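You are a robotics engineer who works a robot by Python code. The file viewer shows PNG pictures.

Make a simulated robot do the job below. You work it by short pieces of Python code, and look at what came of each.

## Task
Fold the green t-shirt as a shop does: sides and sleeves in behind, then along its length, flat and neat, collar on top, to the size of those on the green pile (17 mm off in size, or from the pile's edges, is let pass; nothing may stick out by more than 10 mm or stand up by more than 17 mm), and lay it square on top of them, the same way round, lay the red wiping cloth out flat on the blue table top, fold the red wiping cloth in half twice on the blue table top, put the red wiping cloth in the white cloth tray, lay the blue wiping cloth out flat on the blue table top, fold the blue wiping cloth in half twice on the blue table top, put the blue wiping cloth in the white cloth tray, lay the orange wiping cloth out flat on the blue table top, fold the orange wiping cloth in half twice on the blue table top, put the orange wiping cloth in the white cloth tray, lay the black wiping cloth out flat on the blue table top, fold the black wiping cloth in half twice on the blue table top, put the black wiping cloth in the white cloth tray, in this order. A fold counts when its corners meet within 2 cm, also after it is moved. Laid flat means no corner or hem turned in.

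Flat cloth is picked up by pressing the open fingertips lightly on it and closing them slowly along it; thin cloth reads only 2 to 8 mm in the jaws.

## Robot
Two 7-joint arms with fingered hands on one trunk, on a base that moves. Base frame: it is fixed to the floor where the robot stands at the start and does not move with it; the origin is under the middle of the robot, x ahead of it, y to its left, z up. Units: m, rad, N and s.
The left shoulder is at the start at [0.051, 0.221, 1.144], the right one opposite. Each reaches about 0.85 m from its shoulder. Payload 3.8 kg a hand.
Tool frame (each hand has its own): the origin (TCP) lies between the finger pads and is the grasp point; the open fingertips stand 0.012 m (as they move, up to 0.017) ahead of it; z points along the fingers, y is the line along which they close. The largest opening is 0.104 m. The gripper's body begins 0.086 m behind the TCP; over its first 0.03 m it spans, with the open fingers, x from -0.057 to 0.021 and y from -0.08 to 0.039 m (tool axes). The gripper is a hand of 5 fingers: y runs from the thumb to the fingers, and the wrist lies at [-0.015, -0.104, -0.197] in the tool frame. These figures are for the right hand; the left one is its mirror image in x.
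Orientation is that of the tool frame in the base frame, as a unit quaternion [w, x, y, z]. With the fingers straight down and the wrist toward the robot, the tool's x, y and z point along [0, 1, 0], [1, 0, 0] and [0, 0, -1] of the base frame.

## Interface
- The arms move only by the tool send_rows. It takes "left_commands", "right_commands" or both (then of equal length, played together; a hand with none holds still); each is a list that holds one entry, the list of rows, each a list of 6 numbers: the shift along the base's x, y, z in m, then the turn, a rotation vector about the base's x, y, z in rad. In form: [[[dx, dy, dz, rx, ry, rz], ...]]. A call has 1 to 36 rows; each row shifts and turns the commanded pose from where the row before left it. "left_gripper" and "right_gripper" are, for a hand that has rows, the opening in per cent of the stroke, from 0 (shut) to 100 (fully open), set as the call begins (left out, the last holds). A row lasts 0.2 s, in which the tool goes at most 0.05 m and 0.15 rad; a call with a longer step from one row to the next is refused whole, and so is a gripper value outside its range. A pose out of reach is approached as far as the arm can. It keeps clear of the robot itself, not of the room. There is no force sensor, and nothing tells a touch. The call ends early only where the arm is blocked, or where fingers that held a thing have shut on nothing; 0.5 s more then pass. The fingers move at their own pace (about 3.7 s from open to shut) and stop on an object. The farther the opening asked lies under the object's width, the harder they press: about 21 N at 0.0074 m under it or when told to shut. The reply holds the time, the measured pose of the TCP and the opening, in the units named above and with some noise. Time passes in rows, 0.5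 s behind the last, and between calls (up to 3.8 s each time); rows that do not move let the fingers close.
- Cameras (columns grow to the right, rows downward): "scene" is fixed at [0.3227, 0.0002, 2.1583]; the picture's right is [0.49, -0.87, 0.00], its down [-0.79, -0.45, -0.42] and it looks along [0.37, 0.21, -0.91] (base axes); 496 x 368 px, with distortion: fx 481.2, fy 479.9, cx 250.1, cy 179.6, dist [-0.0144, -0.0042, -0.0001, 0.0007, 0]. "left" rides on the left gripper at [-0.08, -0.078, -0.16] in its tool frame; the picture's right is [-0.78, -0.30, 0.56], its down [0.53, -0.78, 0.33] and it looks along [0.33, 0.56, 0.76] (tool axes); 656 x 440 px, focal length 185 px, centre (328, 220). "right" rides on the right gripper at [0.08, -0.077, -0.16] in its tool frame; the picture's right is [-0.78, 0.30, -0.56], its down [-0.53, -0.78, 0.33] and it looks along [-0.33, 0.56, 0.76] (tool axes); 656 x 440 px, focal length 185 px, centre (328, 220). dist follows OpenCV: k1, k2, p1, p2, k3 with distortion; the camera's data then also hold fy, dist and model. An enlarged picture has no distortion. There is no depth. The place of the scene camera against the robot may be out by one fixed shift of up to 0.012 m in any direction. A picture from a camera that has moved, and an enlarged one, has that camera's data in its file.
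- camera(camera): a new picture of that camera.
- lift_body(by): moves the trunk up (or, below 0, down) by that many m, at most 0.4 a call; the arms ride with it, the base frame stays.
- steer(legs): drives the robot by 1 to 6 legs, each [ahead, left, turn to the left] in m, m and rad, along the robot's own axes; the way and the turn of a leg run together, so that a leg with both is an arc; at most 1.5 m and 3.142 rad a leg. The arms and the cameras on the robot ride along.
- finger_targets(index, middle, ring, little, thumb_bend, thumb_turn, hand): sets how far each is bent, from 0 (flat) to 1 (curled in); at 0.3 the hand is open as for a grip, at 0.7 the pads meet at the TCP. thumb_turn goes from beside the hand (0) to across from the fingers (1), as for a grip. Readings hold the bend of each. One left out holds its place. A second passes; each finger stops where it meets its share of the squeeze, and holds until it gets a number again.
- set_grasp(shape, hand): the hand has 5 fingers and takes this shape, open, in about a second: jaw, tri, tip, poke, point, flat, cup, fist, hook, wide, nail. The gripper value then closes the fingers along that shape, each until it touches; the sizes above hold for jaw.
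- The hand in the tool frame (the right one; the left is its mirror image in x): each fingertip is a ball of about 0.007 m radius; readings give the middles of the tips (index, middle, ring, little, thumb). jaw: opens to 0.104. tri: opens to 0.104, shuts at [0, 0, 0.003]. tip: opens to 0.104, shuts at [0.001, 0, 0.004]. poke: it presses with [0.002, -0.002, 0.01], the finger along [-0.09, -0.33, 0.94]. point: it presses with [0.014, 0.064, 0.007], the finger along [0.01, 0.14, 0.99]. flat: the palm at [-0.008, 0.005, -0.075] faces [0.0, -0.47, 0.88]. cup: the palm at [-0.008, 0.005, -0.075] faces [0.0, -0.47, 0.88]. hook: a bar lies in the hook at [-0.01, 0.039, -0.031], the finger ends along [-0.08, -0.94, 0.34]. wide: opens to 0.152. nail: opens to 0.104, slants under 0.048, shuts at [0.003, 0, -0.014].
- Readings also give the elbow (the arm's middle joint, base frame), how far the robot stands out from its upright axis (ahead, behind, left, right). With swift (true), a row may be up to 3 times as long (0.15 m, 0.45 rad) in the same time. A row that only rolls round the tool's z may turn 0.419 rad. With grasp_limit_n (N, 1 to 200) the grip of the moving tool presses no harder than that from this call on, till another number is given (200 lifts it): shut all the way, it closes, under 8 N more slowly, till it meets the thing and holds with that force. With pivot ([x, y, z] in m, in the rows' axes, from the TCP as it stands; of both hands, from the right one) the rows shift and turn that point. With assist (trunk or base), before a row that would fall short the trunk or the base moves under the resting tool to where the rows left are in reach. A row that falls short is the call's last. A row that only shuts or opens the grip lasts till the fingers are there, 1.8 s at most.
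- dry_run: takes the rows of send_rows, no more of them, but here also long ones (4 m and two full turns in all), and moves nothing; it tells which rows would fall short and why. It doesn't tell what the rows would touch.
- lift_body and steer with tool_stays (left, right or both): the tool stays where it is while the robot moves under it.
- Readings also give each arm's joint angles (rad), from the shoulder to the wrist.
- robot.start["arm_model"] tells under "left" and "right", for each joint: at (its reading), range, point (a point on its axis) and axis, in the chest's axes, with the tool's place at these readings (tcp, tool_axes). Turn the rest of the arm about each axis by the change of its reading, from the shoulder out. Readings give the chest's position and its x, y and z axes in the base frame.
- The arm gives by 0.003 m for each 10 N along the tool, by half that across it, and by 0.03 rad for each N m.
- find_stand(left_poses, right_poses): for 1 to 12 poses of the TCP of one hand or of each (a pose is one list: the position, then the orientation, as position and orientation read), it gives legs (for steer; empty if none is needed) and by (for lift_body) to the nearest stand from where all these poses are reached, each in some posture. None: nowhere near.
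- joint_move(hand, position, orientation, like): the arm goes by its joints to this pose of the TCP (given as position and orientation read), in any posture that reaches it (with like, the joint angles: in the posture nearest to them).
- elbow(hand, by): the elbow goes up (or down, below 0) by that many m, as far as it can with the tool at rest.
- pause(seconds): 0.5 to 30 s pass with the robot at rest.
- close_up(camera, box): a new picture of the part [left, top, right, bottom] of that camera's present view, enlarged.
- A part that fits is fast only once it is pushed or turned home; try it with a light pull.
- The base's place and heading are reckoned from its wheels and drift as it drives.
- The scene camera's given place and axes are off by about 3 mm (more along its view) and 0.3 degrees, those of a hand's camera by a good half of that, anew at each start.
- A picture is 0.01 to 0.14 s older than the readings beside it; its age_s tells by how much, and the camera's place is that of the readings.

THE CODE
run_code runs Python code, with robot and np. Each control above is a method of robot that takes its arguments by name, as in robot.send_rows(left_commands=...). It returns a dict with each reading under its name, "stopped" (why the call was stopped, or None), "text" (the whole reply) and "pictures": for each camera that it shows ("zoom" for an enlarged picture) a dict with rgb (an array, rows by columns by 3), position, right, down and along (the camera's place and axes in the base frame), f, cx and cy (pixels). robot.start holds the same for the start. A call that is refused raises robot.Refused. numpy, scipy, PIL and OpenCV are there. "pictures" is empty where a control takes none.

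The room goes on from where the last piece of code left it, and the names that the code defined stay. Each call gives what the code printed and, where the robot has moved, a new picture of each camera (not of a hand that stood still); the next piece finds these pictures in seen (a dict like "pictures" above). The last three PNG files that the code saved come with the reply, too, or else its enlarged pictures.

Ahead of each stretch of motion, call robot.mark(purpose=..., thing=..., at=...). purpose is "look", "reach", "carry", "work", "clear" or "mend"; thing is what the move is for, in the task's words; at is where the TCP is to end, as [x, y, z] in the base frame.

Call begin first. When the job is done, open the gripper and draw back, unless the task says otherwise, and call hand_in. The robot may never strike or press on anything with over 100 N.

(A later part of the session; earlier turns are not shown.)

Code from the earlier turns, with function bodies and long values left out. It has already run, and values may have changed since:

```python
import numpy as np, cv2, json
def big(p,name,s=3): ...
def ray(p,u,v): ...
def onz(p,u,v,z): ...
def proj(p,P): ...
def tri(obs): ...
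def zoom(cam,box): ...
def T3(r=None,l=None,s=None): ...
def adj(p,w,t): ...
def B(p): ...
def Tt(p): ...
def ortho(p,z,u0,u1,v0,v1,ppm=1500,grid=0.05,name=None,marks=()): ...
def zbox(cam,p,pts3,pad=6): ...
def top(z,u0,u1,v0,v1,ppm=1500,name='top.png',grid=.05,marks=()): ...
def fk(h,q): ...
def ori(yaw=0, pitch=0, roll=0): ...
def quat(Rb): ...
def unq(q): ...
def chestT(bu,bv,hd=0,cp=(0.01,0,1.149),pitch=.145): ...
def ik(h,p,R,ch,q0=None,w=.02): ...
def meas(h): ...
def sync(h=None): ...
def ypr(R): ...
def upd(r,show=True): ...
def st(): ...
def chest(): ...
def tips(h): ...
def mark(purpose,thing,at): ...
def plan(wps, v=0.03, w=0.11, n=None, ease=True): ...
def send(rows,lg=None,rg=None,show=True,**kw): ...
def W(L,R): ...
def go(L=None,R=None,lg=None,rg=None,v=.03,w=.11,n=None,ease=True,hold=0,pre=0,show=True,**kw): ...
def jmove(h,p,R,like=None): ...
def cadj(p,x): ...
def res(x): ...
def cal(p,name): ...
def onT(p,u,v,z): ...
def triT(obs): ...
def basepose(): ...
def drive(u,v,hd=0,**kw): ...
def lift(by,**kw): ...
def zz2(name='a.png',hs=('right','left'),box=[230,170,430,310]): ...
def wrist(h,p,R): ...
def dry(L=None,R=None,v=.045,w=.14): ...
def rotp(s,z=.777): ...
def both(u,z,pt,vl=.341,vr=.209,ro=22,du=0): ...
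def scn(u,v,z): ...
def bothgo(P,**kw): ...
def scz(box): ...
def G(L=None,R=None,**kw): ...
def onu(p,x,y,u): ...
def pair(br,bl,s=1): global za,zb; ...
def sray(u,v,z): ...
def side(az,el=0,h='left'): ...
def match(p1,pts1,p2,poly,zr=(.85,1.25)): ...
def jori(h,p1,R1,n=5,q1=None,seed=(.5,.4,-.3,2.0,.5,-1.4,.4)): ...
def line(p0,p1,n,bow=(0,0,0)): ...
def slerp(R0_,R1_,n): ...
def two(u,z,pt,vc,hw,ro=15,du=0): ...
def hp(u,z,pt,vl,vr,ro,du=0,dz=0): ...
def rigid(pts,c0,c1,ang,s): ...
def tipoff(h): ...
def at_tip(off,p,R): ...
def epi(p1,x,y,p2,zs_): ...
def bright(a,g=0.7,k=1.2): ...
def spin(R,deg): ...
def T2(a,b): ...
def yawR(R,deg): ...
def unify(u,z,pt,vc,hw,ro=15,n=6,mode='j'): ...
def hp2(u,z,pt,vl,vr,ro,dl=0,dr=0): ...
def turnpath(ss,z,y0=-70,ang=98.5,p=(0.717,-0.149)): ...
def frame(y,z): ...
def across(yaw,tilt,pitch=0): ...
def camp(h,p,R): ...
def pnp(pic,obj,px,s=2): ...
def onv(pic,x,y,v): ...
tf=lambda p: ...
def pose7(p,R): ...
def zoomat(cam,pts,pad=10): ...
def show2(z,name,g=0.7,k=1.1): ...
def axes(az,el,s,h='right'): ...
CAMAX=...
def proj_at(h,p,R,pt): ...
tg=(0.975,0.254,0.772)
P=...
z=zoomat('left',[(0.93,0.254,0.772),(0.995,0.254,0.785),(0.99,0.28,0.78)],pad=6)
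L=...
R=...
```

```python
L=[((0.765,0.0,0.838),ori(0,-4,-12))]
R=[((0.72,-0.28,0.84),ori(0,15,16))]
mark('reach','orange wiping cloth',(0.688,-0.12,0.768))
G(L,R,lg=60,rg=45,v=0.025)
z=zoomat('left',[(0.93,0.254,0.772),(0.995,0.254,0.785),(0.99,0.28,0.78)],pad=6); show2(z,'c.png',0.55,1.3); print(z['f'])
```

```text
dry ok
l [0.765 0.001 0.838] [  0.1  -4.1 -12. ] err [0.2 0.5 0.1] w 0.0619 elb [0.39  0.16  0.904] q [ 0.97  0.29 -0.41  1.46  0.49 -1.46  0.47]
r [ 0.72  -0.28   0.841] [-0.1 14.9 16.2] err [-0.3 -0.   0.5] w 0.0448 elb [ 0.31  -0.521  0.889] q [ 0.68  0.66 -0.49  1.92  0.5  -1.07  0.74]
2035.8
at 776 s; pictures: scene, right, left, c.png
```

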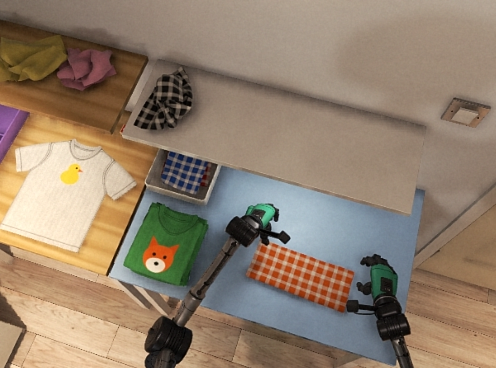

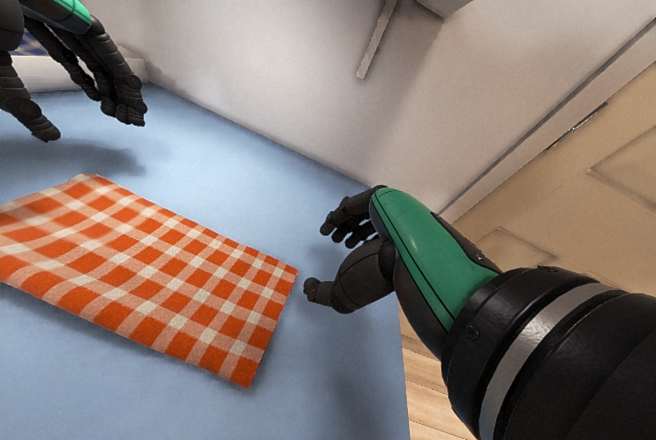

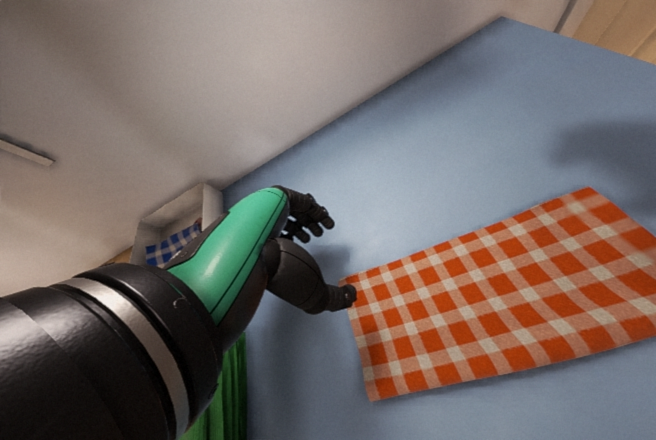

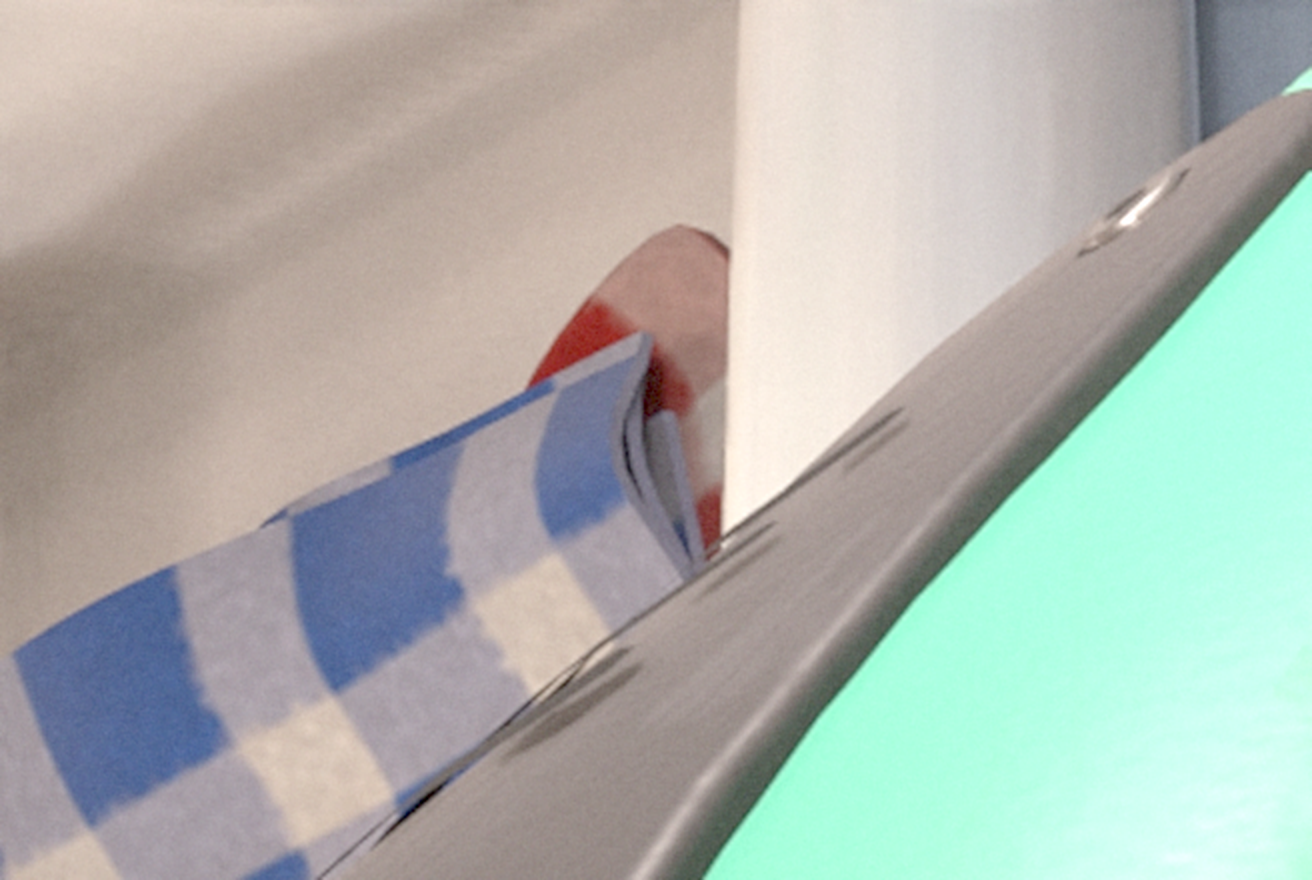

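```python
a=onv(z,648/2,337/2,0.254); b=onv(z,668/2,412/2,0.252); print(a,b,np.linalg.norm(np.array(a)-np.array(b)))
L=[((0.745,-0.03,0.838),ori(-25,-2,-9)),((0.712,-0.085,0.826),ori(-58,0,-4)),((0.690,-0.118,0.797),ori(-84,0,0)),((0.688,-0.12,0.768),ori(-86,0,0))]
R=[((0.66,-0.295,0.845),ori(0,27,19)),((0.59,-0.30,0.84),ori(0,40,21)),((0.53,-0.295,0.828),ori(0,50,23)),((0.49,-0.285,0.812),ori(0,56,25))]
G(L,R,lg=88,rg=58,v=0.025,w=0.13)
print(tips('left'))
top(0.760,0.48,0.86,-0.33,0.08,2400,'top.png')
```

```text
[0.971 0.254 0.788] [0.961 0.252 0.787] 0.009571498308644118
dry ok
l [ 0.688 -0.12   0.771] [-85.9   0.2   0.1] err [ 0.  -0.1  3.3] w 0.0916 elb [0.404 0.126 0.91 ] q [ 1.02  0.19 -0.61  1.21  1.11 -1.46 -0.96]
r [ 0.489 -0.285  0.813] [ 0.3 56.  24.5] err [-0.9 -0.5  1.4] w 0.0591 elb [-0.027 -0.444  0.899] q [-0.72  0.31  0.02  2.37 -0.31  0.27  0.74]
[[ 0.686 -0.174  0.768]
 [ 0.703 -0.171  0.768]
 [ 0.719 -0.17   0.772]
 [ 0.734 -0.17   0.789]
 [ 0.684 -0.066  0.769]]
at 780 s; pictures: scene, right, left, top.png
```

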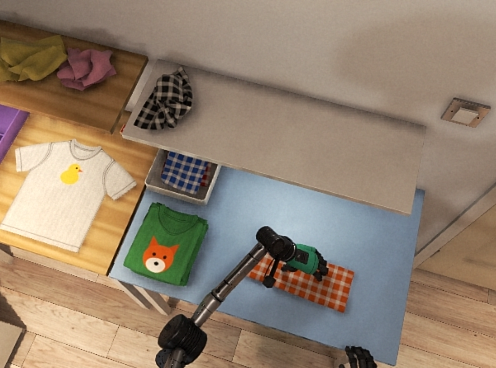

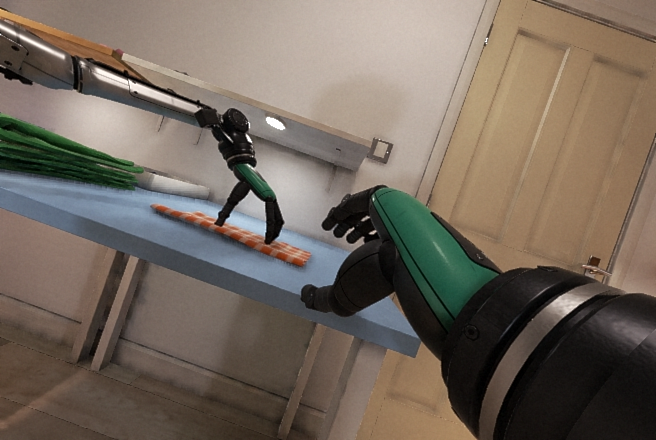

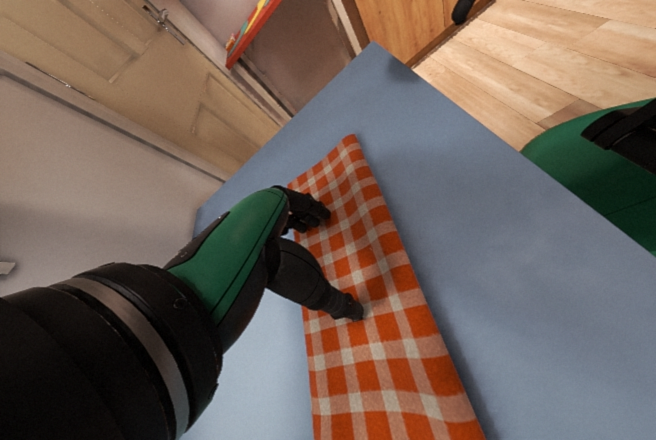

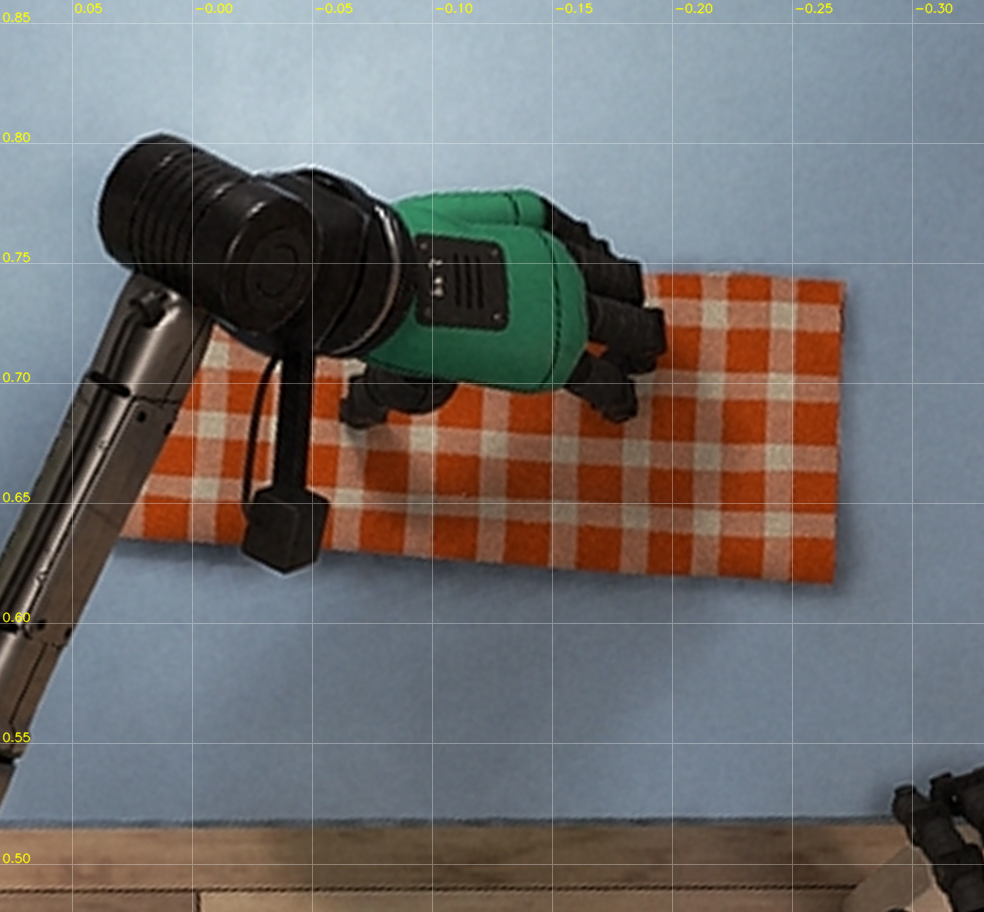

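```python
c0=np.array([0.688,-0.12]); c1=np.array([0.636,-0.139])
L=[]
for s in np.linspace(0,1,7)[1:]:
    c=c0+(c1-c0)*(s**1.5)
    L.append(((c[0],c[1],0.769),ori(-86+94*s,0,0)))
mark('work','orange wiping cloth',(0.636,-0.139,0.769))
G(L,None,v=0.012,w=0.085)
top(0.760,0.44,0.84,-0.33,0.08,2400,'top.png')
```

```text
dry ok
l [ 0.636 -0.139  0.771] [ 8.   0.4 -0.2] err [-0.2 -0.1  2.3] w 0.0918 elb [0.348 0.113 0.855] q [ 0.77  0.16 -0.86  1.78 -0.01 -1.66  0.98]
r [ 0.489 -0.286  0.813] [ 0.2 55.9 24.5] err [-1.2 -0.7  1.4] w 0.0591 elb [-0.027 -0.444  0.9  ] q [-0.72  0.31  0.02  2.37 -0.31  0.27  0.74]
at 786 s; pictures: scene, left, top.png
```

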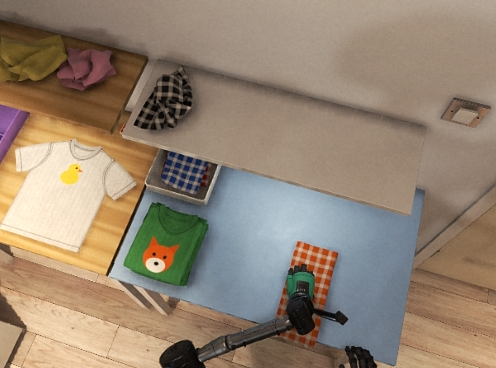

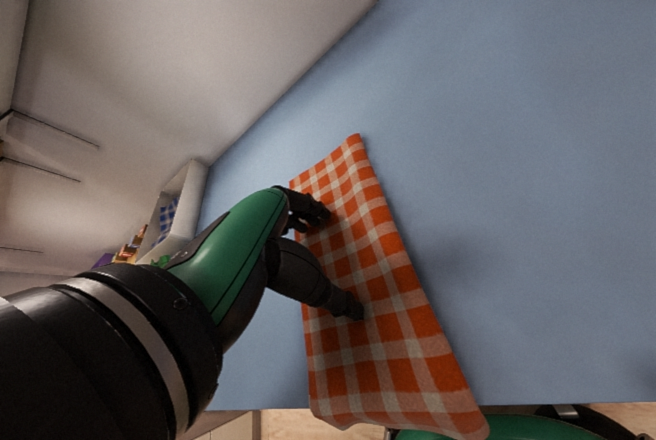

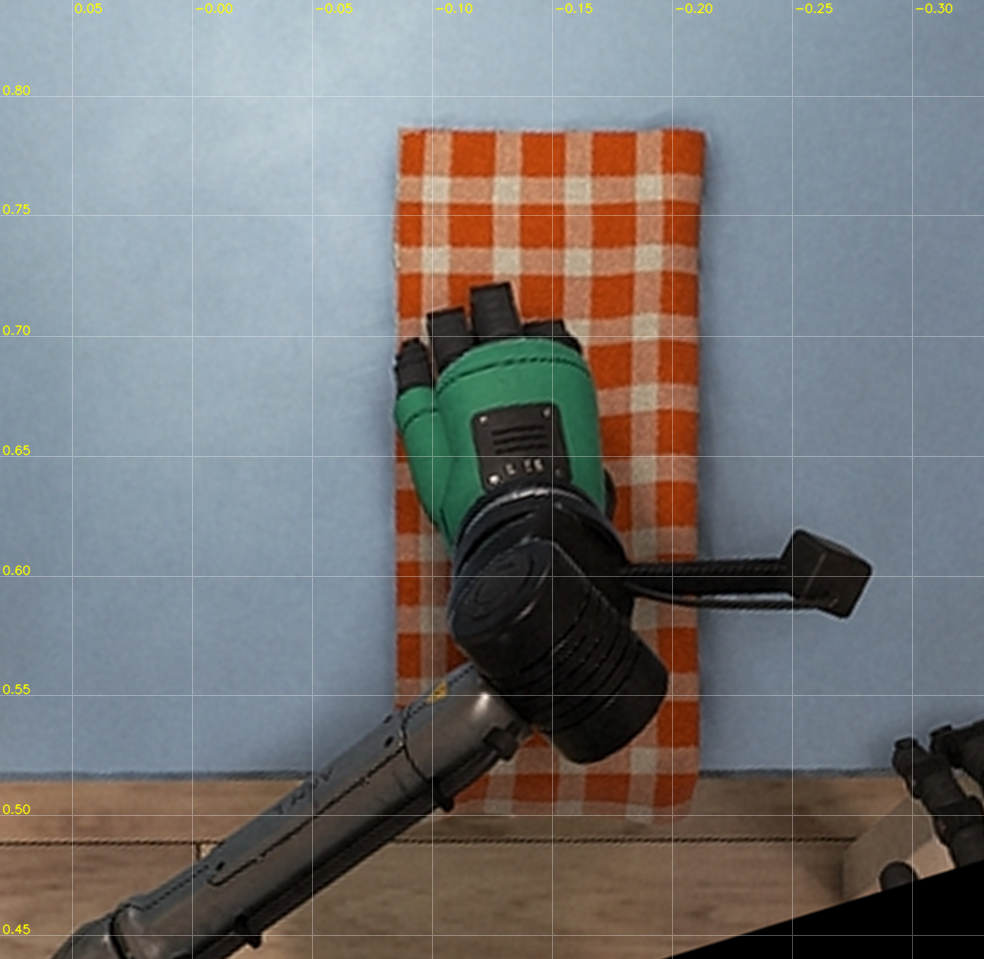

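```python
vc=-0.147; hw=0.035
t1=two(.487,.782,61,vc,hw,26); t2=two(.492,.750,62,vc,hw,26); t3=two(.516,.746,63,vc,hw,26)
L=[((0.630,-0.135,0.80),ori(7,6,-3)),((0.585,-0.115,0.825),ori(4,26,-12)),((0.52,-0.108,0.812),ori(0,50,-22)),t1[0]]
R=[((0.488,-0.275,0.81),ori(0,57,25)),((0.486,-0.25,0.803),ori(0,58,25)),((0.485,-0.215,0.793),ori(0,60,26)),t1[1]]
print(dry(L+[t2[0],t3[0]],R+[t2[1],t3[1]]))
mark('reach','orange wiping cloth',(0.492,vc,0.750))
G(L+[t2[0]],R+[t2[1]],lg=58,rg=58,v=0.022,w=0.11)
print(tips('left')); print(tips('right'))
top(0.760,0.44,0.84,-0.30,0.0,2400,'top.png')
```

```text
dry ok
True
dry ok
l [ 0.492 -0.112  0.751] [  0.2  62.  -26.2] err [-0.2  0.1  0.6] w 0.0599 elb [0.175 0.271 0.861] q [ 0.16  0.76 -1.17  2.   -1.81 -0.96  2.31]
r [ 0.492 -0.182  0.751] [-0.3 61.8 26.2] err [-0.4  0.3  1. ] w 0.0591 elb [-0.006 -0.352  0.862] q [-0.56  0.01 -0.22  2.04 -0.46  0.5   0.51]
[[ 0.51  -0.119  0.782]
 [ 0.516 -0.104  0.779]
 [ 0.52  -0.088  0.778]
 [ 0.516 -0.069  0.782]
 [ 0.476 -0.112  0.716]]
[[ 0.51  -0.175  0.784]
 [ 0.516 -0.191  0.78 ]
 [ 0.521 -0.207  0.778]
 [ 0.516 -0.225  0.782]
 [ 0.476 -0.18   0.716]]
at 790 s; pictures: scene, right, left, top.png
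```

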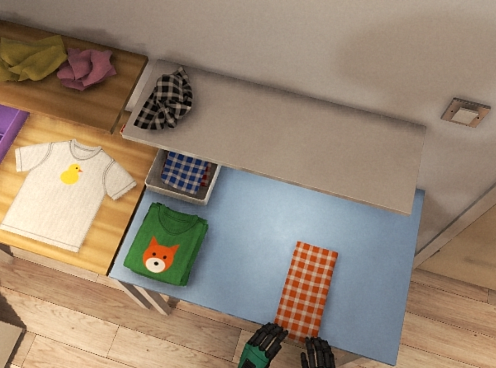

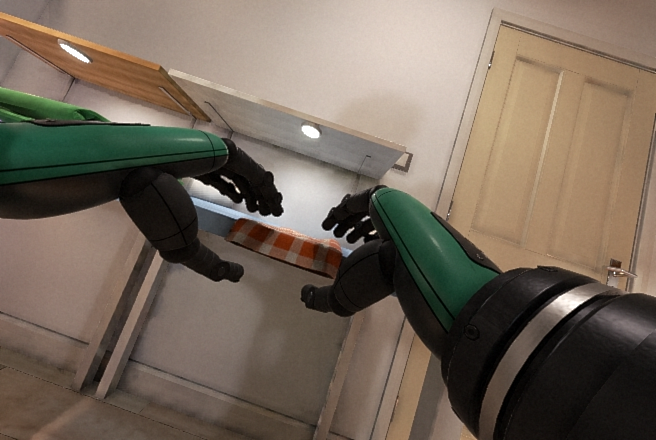

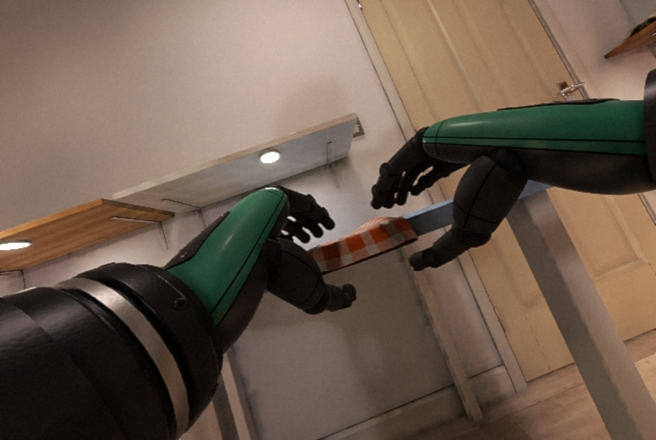

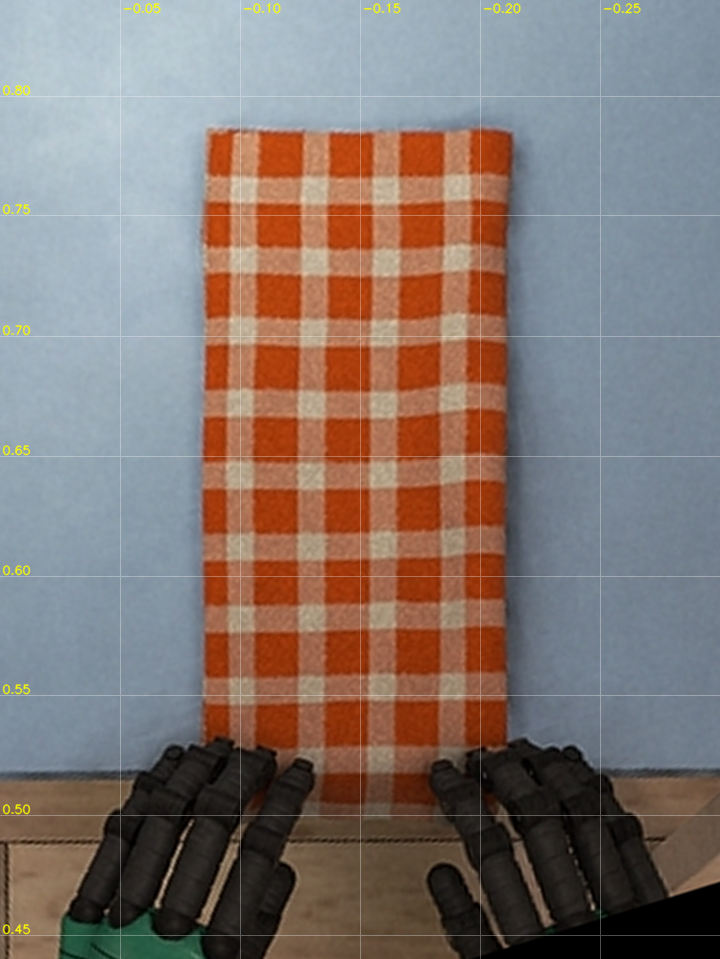

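```python
zr=zoom('right',[215,195,355,295]); show2(zr,'zr.png',0.6,1.2)
zl=zoom('left',[295,195,435,295]); show2(zl,'zl.png',0.6,1.2)
ARC2=[two(u,z,pt,vc,hw,26) for (u,z,pt) in [(.521,.746,63),(.511,.785,63),(.503,.77,63),(.52,.792,57),(.555,.828,43),(.605,.856,22),(.66,.858,0),(.715,.825,-15),(.742,.796,-23),(.76,.788,-24)]]
print(dry([p[0] for p in ARC2],[p[1] for p in ARC2]))
```

```text
dry ok
True
at 790 s; pictures: scene, zr.png, zl.png
```

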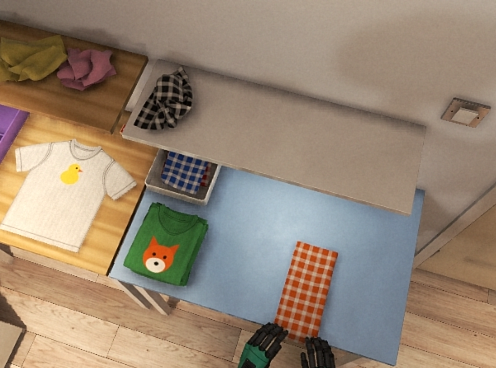

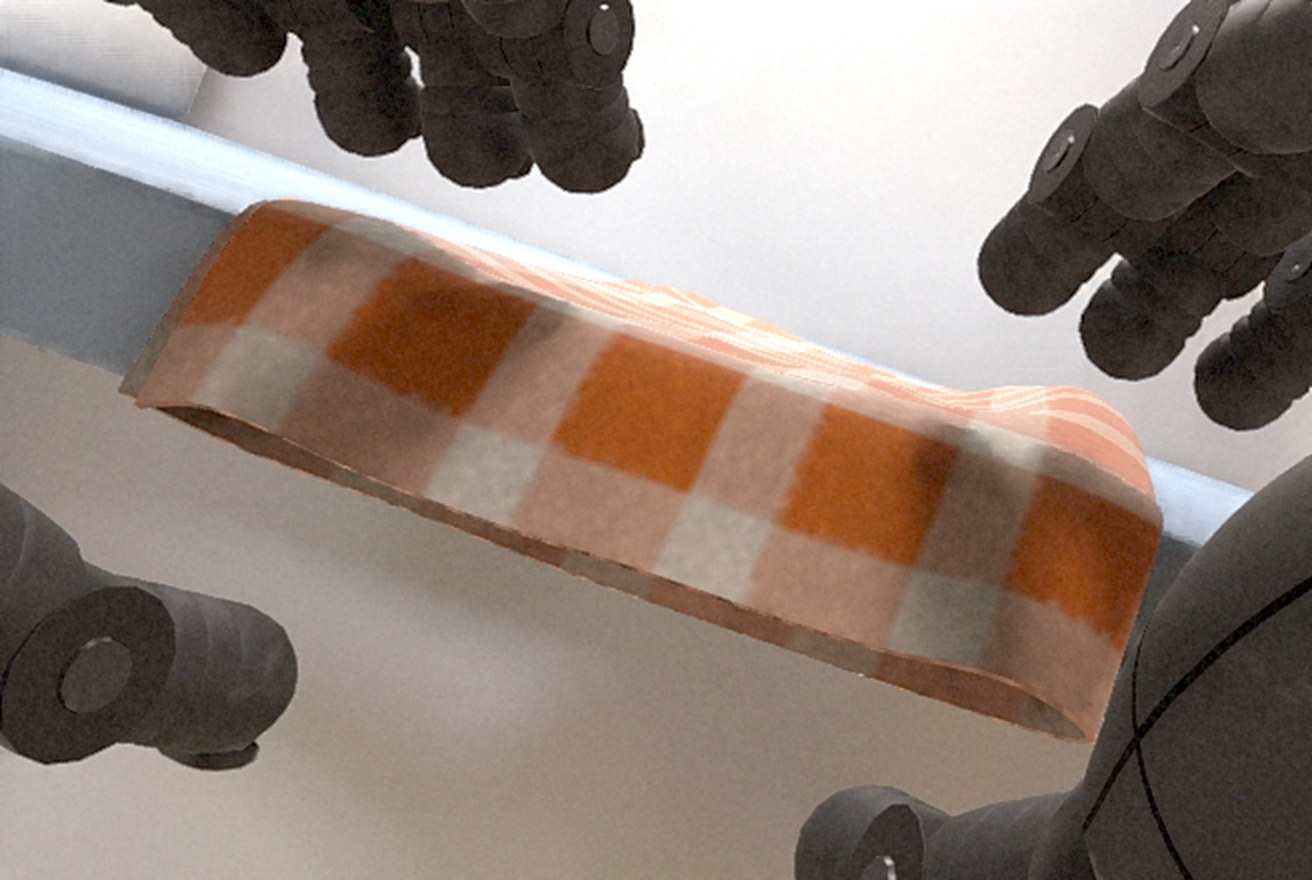

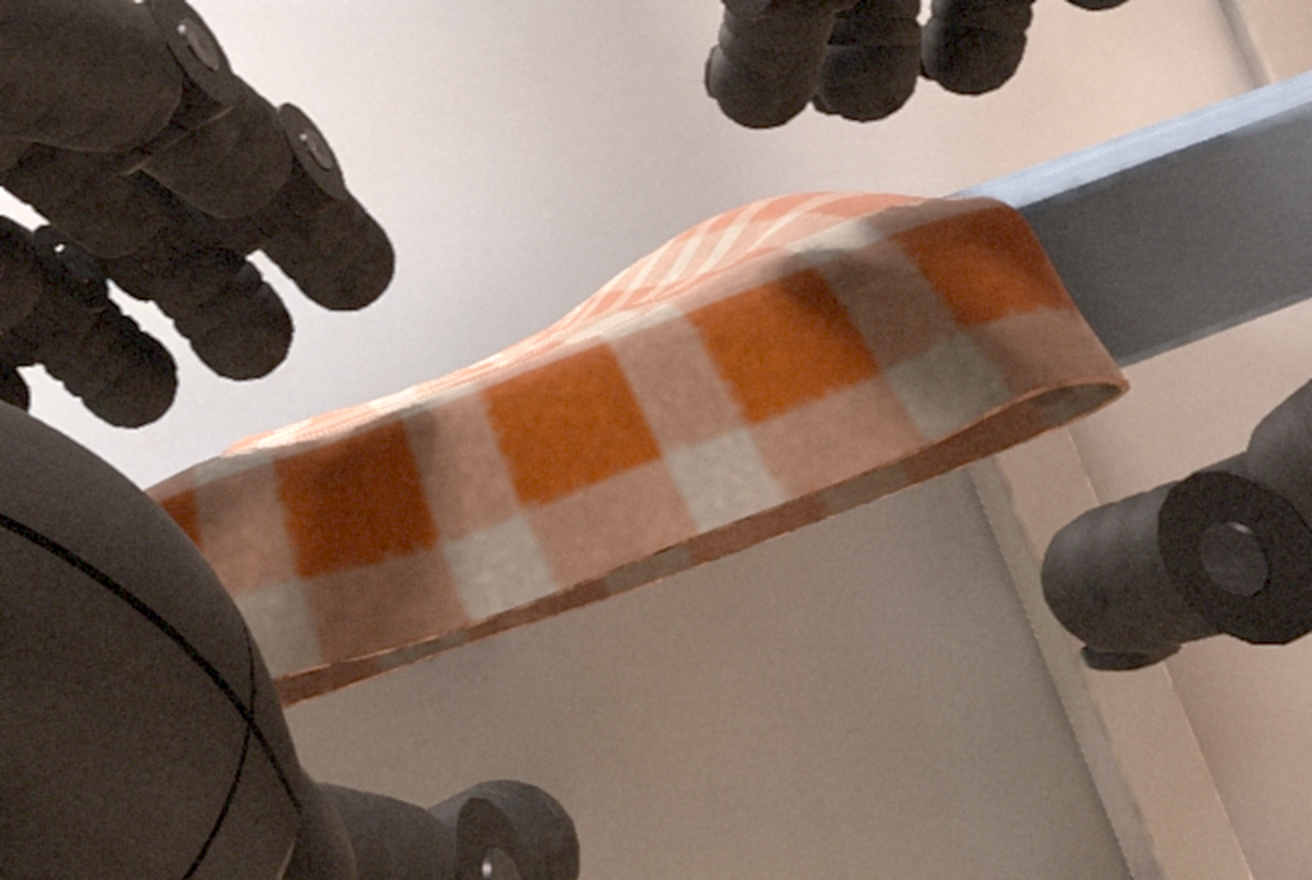

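```python
for a,b in [((428,497),(470,622)),((510,527),(557,588)),((657,575),(697,532)),((745,607),(787,497)),((890,652),(925,440)),((1090,740),(1125,385)),((465,415),(440,543)),((692,492),(662,457)),((920,563),(880,373)),((745,372),(610,338))]:
    print(T2(a,b))
```

```text
([0.487, -0.12, 0.735], np.float64(9.4))
([0.486, -0.13, 0.735], np.float64(10.0))
([0.487, -0.148, 0.736], np.float64(10.0))
([0.486, -0.159, 0.736], np.float64(10.6))
([0.486, -0.176, 0.737], np.float64(10.5))
([0.488, -0.201, 0.735], np.float64(10.1))
([0.49, -0.12, 0.744], np.float64(7.9))
([0.491, -0.148, 0.745], np.float64(8.2))
([0.492, -0.176, 0.746], np.float64(6.8))
([0.496, -0.148, 0.76], np.float64(7.8))
at 790 s; pictures: none, as the robot has not moved
```

```python
mark('work','orange wiping cloth',(0.508,vc,0.774))
bothgo([two(.520,.746,63,vc,hw,26)],v=0.012,show=False)
P=[two(.516,.760,63,vc,hw,26),two(.512,.771,63,vc,hw,26),two(.509,.775,63,vc,hw,26),two(.508,.774,63,vc,hw,26)]
bothgo(P,lg=0,rg=0,n=11,ease=False,hold=2)
print(tips('left')); print(tips('right'))
zr=zoom('right',[235,185,375,285]); show2(zr,'zr.png',0.6,1.2)
zl=zoom('left',[285,185,425,285]); show2(zl,'zl.png',0.6,1.2)
top(0.760,0.44,0.84,-0.30,0.0,2400,'top.png')
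```

```text
dry ok
dry ok
l [ 0.508 -0.112  0.775] [  0.5  63.  -26.5] err [ 0.1 -0.2  0.6] w 0.0 elb [0.181 0.273 0.863] q [ 0.18  0.77 -1.13  2.06 -1.76 -0.92  2.26]
r [ 0.507 -0.182  0.775] [-0.2 63.2 26.1] err [-0.7 -0.5  1.5] w 0.0 elb [ 0.002 -0.358  0.856] q [-0.53  0.03 -0.24  2.09 -0.45  0.44  0.52]
[[ 0.509 -0.12   0.776]
 [ 0.518 -0.104  0.773]
 [ 0.52  -0.087  0.768]
 [ 0.516 -0.069  0.773]
 [ 0.506 -0.114  0.762]]
[[ 0.509 -0.173  0.778]
 [ 0.516 -0.19   0.775]
 [ 0.519 -0.207  0.769]
 [ 0.514 -0.225  0.774]
 [ 0.505 -0.18   0.765]]
at 794 s; pictures: scene, right, left, zr.png, zl.png, top.png
```

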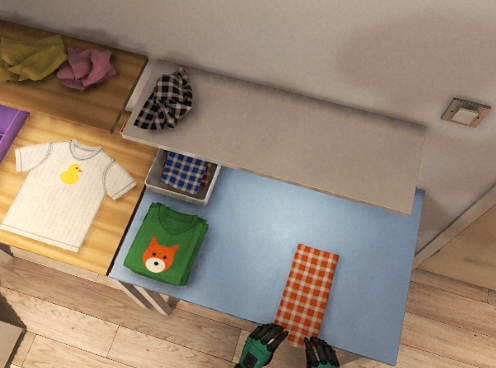

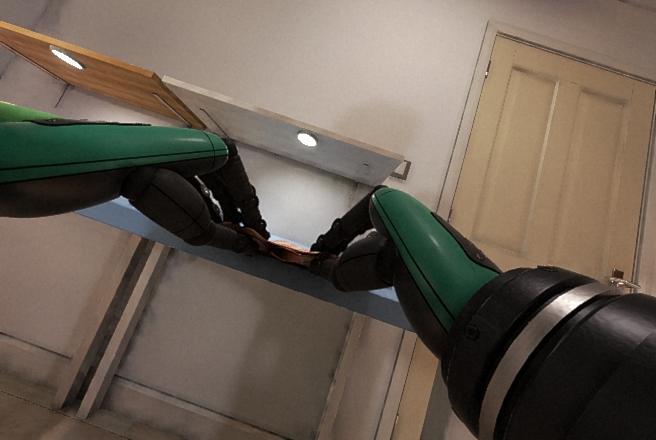

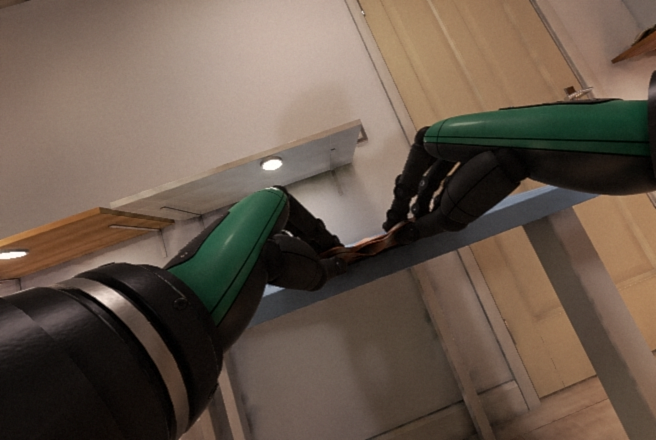

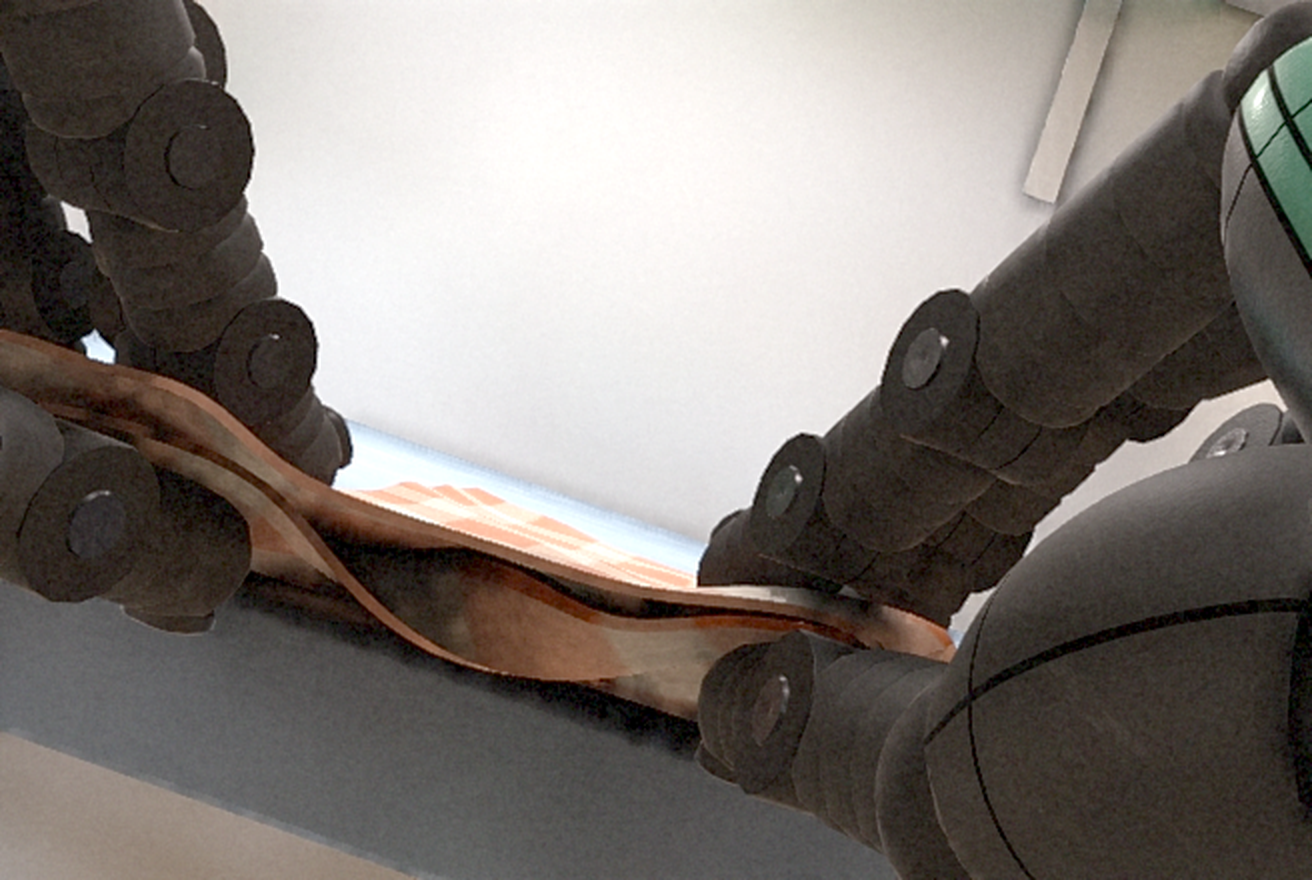

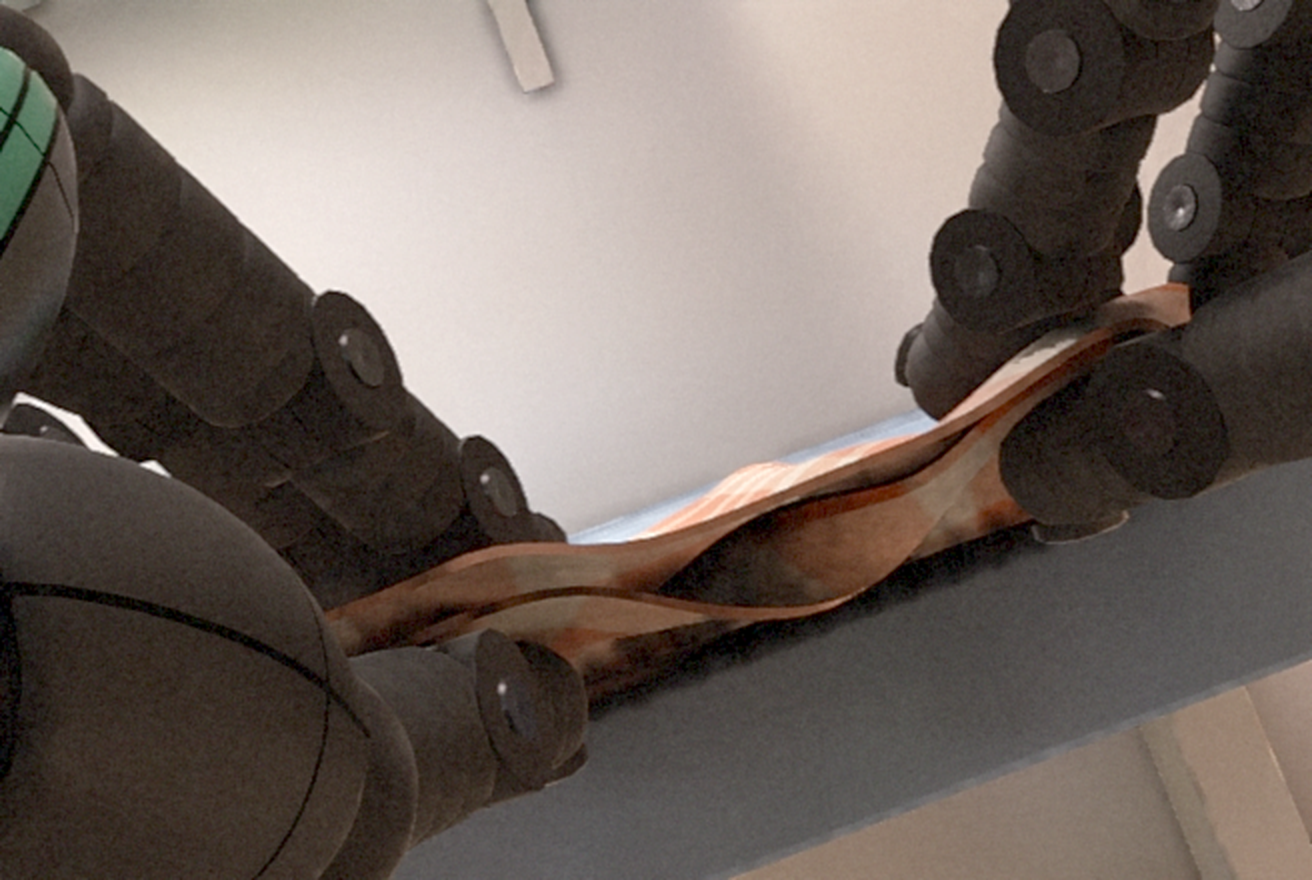

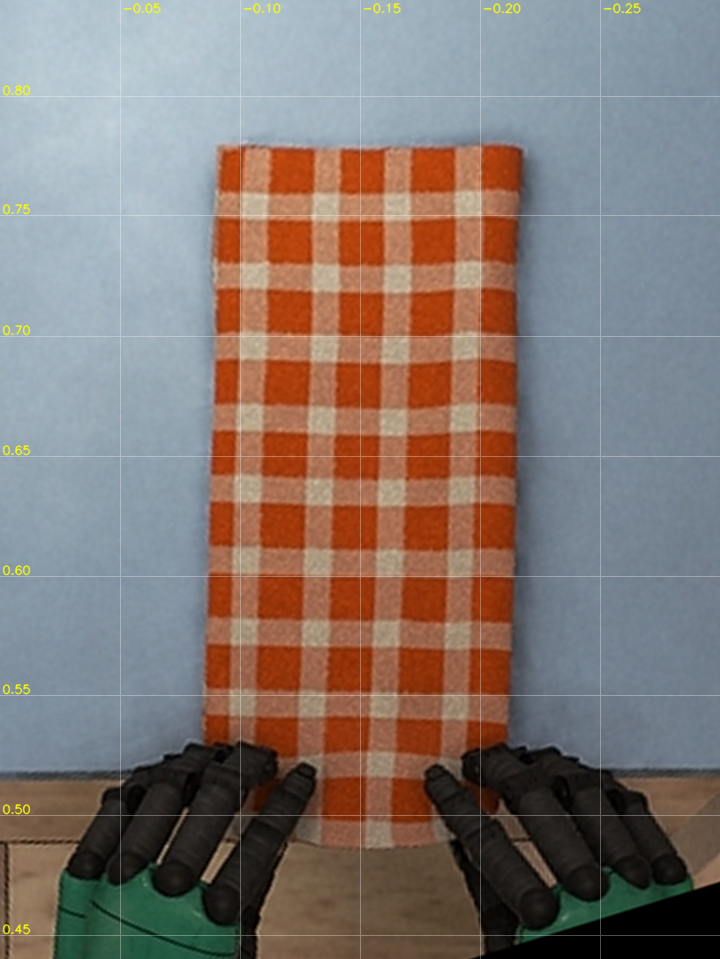

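```python
P=[two(u,z,pt,v_,hw,26) for (u,z,pt,v_) in [(.519,.795,57,-0.147),(.552,.828,43,-0.148),(.60,.856,22,-0.149),(.655,.858,0,-0.151),(.708,.825,-15,-0.152),(.735,.797,-23,-0.153)]]
mark('work','orange wiping cloth',(0.735,-0.153,0.797))
bothgo(P,v=0.02,w=0.09)
top(0.765,0.55,0.86,-0.30,0.0,3000,'top.png')
```

```text
dry ok
l [ 0.736 -0.117  0.798] [  0.2 -22.8 -25.9] err [0.8 0.8 0.6] w 0.0 elb [0.425 0.149 0.949] q [ 1.19  0.28 -0.85  1.18  0.97 -1.33  0.83]
r [ 0.735 -0.189  0.799] [  0.4 -23.   26.2] err [-0.3 -0.5  1.7] w 0.0 elb [ 0.407 -0.404  0.916] q [ 1.03  0.22 -0.51  1.23  0.76 -1.48  0.67]
at 799 s; pictures: scene, right, left, top.png
```

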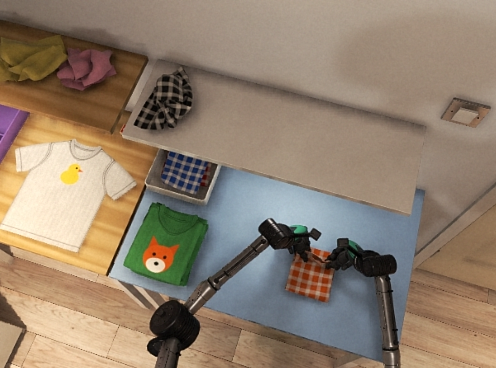

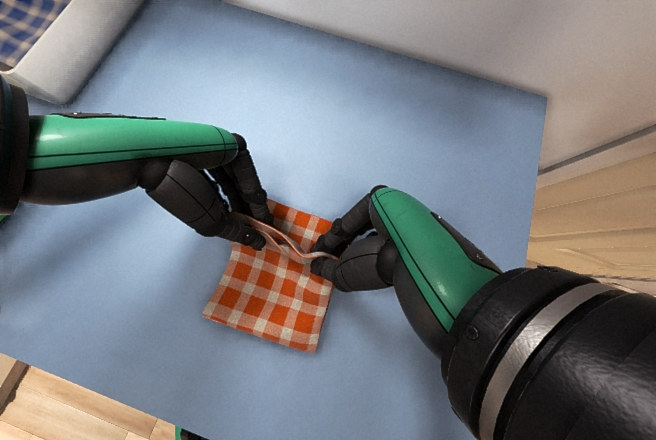

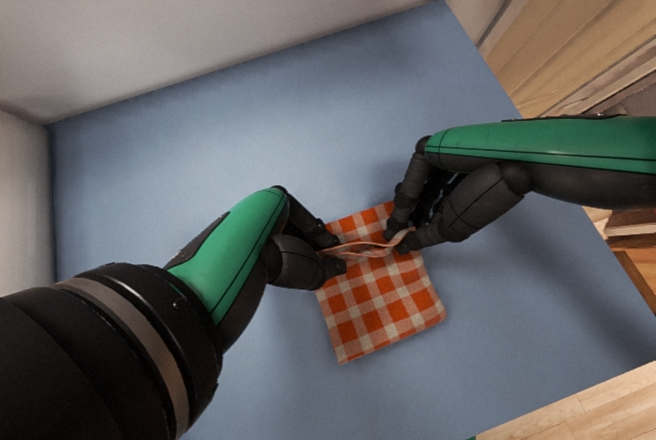

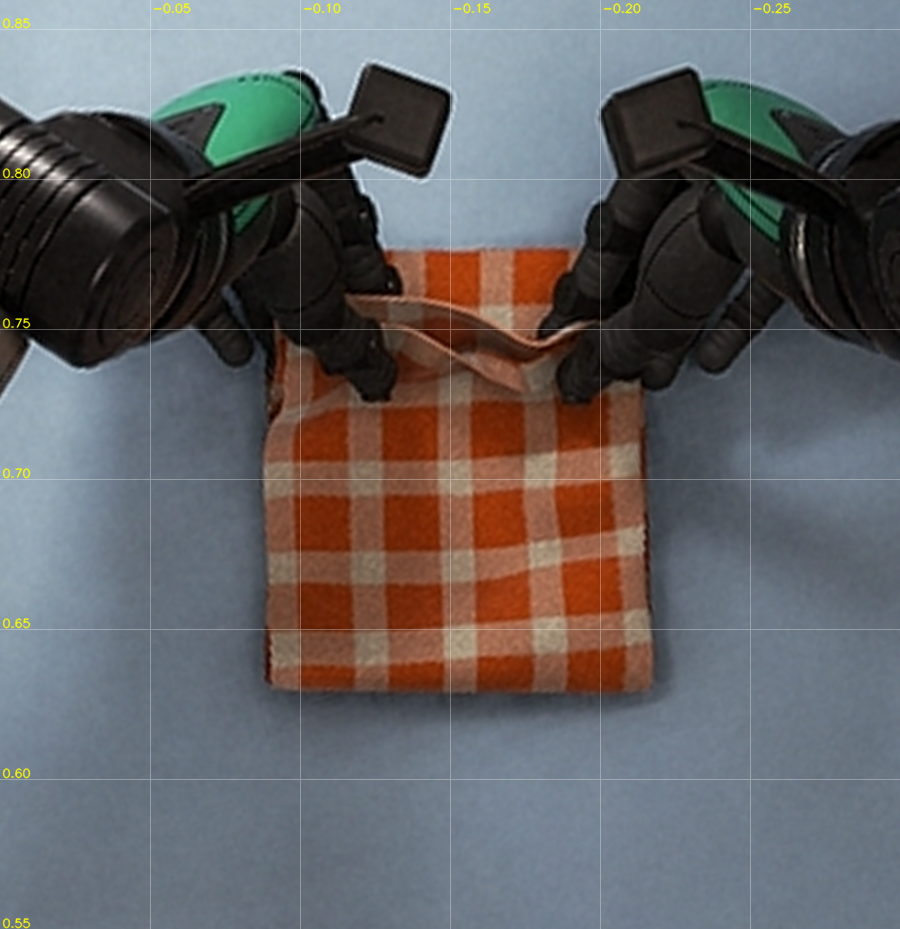

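```python
P=[hp2(.741,.793,-23.5,-0.118,-0.188,26,0.002,0),hp2(.745,.788,-24,-0.119,-0.189,26,0.003,0)]
bothgo(P,v=0.005,w=0.09)
top(0.765,0.58,0.86,-0.28,-0.02,3400,'top.png')
pair([200,170,360,290],[290,180,450,300])
```

```text
dry ok
l [ 0.748 -0.119  0.788] [ -0.  -24.  -26.1] err [ 0.2 -0.2  0.4] w 0.0 elb [0.432 0.134 0.956] q [ 1.22  0.23 -0.84  1.05  0.98 -1.31  0.78]
r [ 0.745 -0.189  0.79 ] [  0.3 -23.9  26. ] err [-0.3 -0.3  1.7] w 0.0 elb [ 0.414 -0.396  0.924] q [ 1.07  0.19 -0.52  1.13  0.76 -1.46  0.63]
at 800 s; pictures: scene, right, left, top.png, a.png
```

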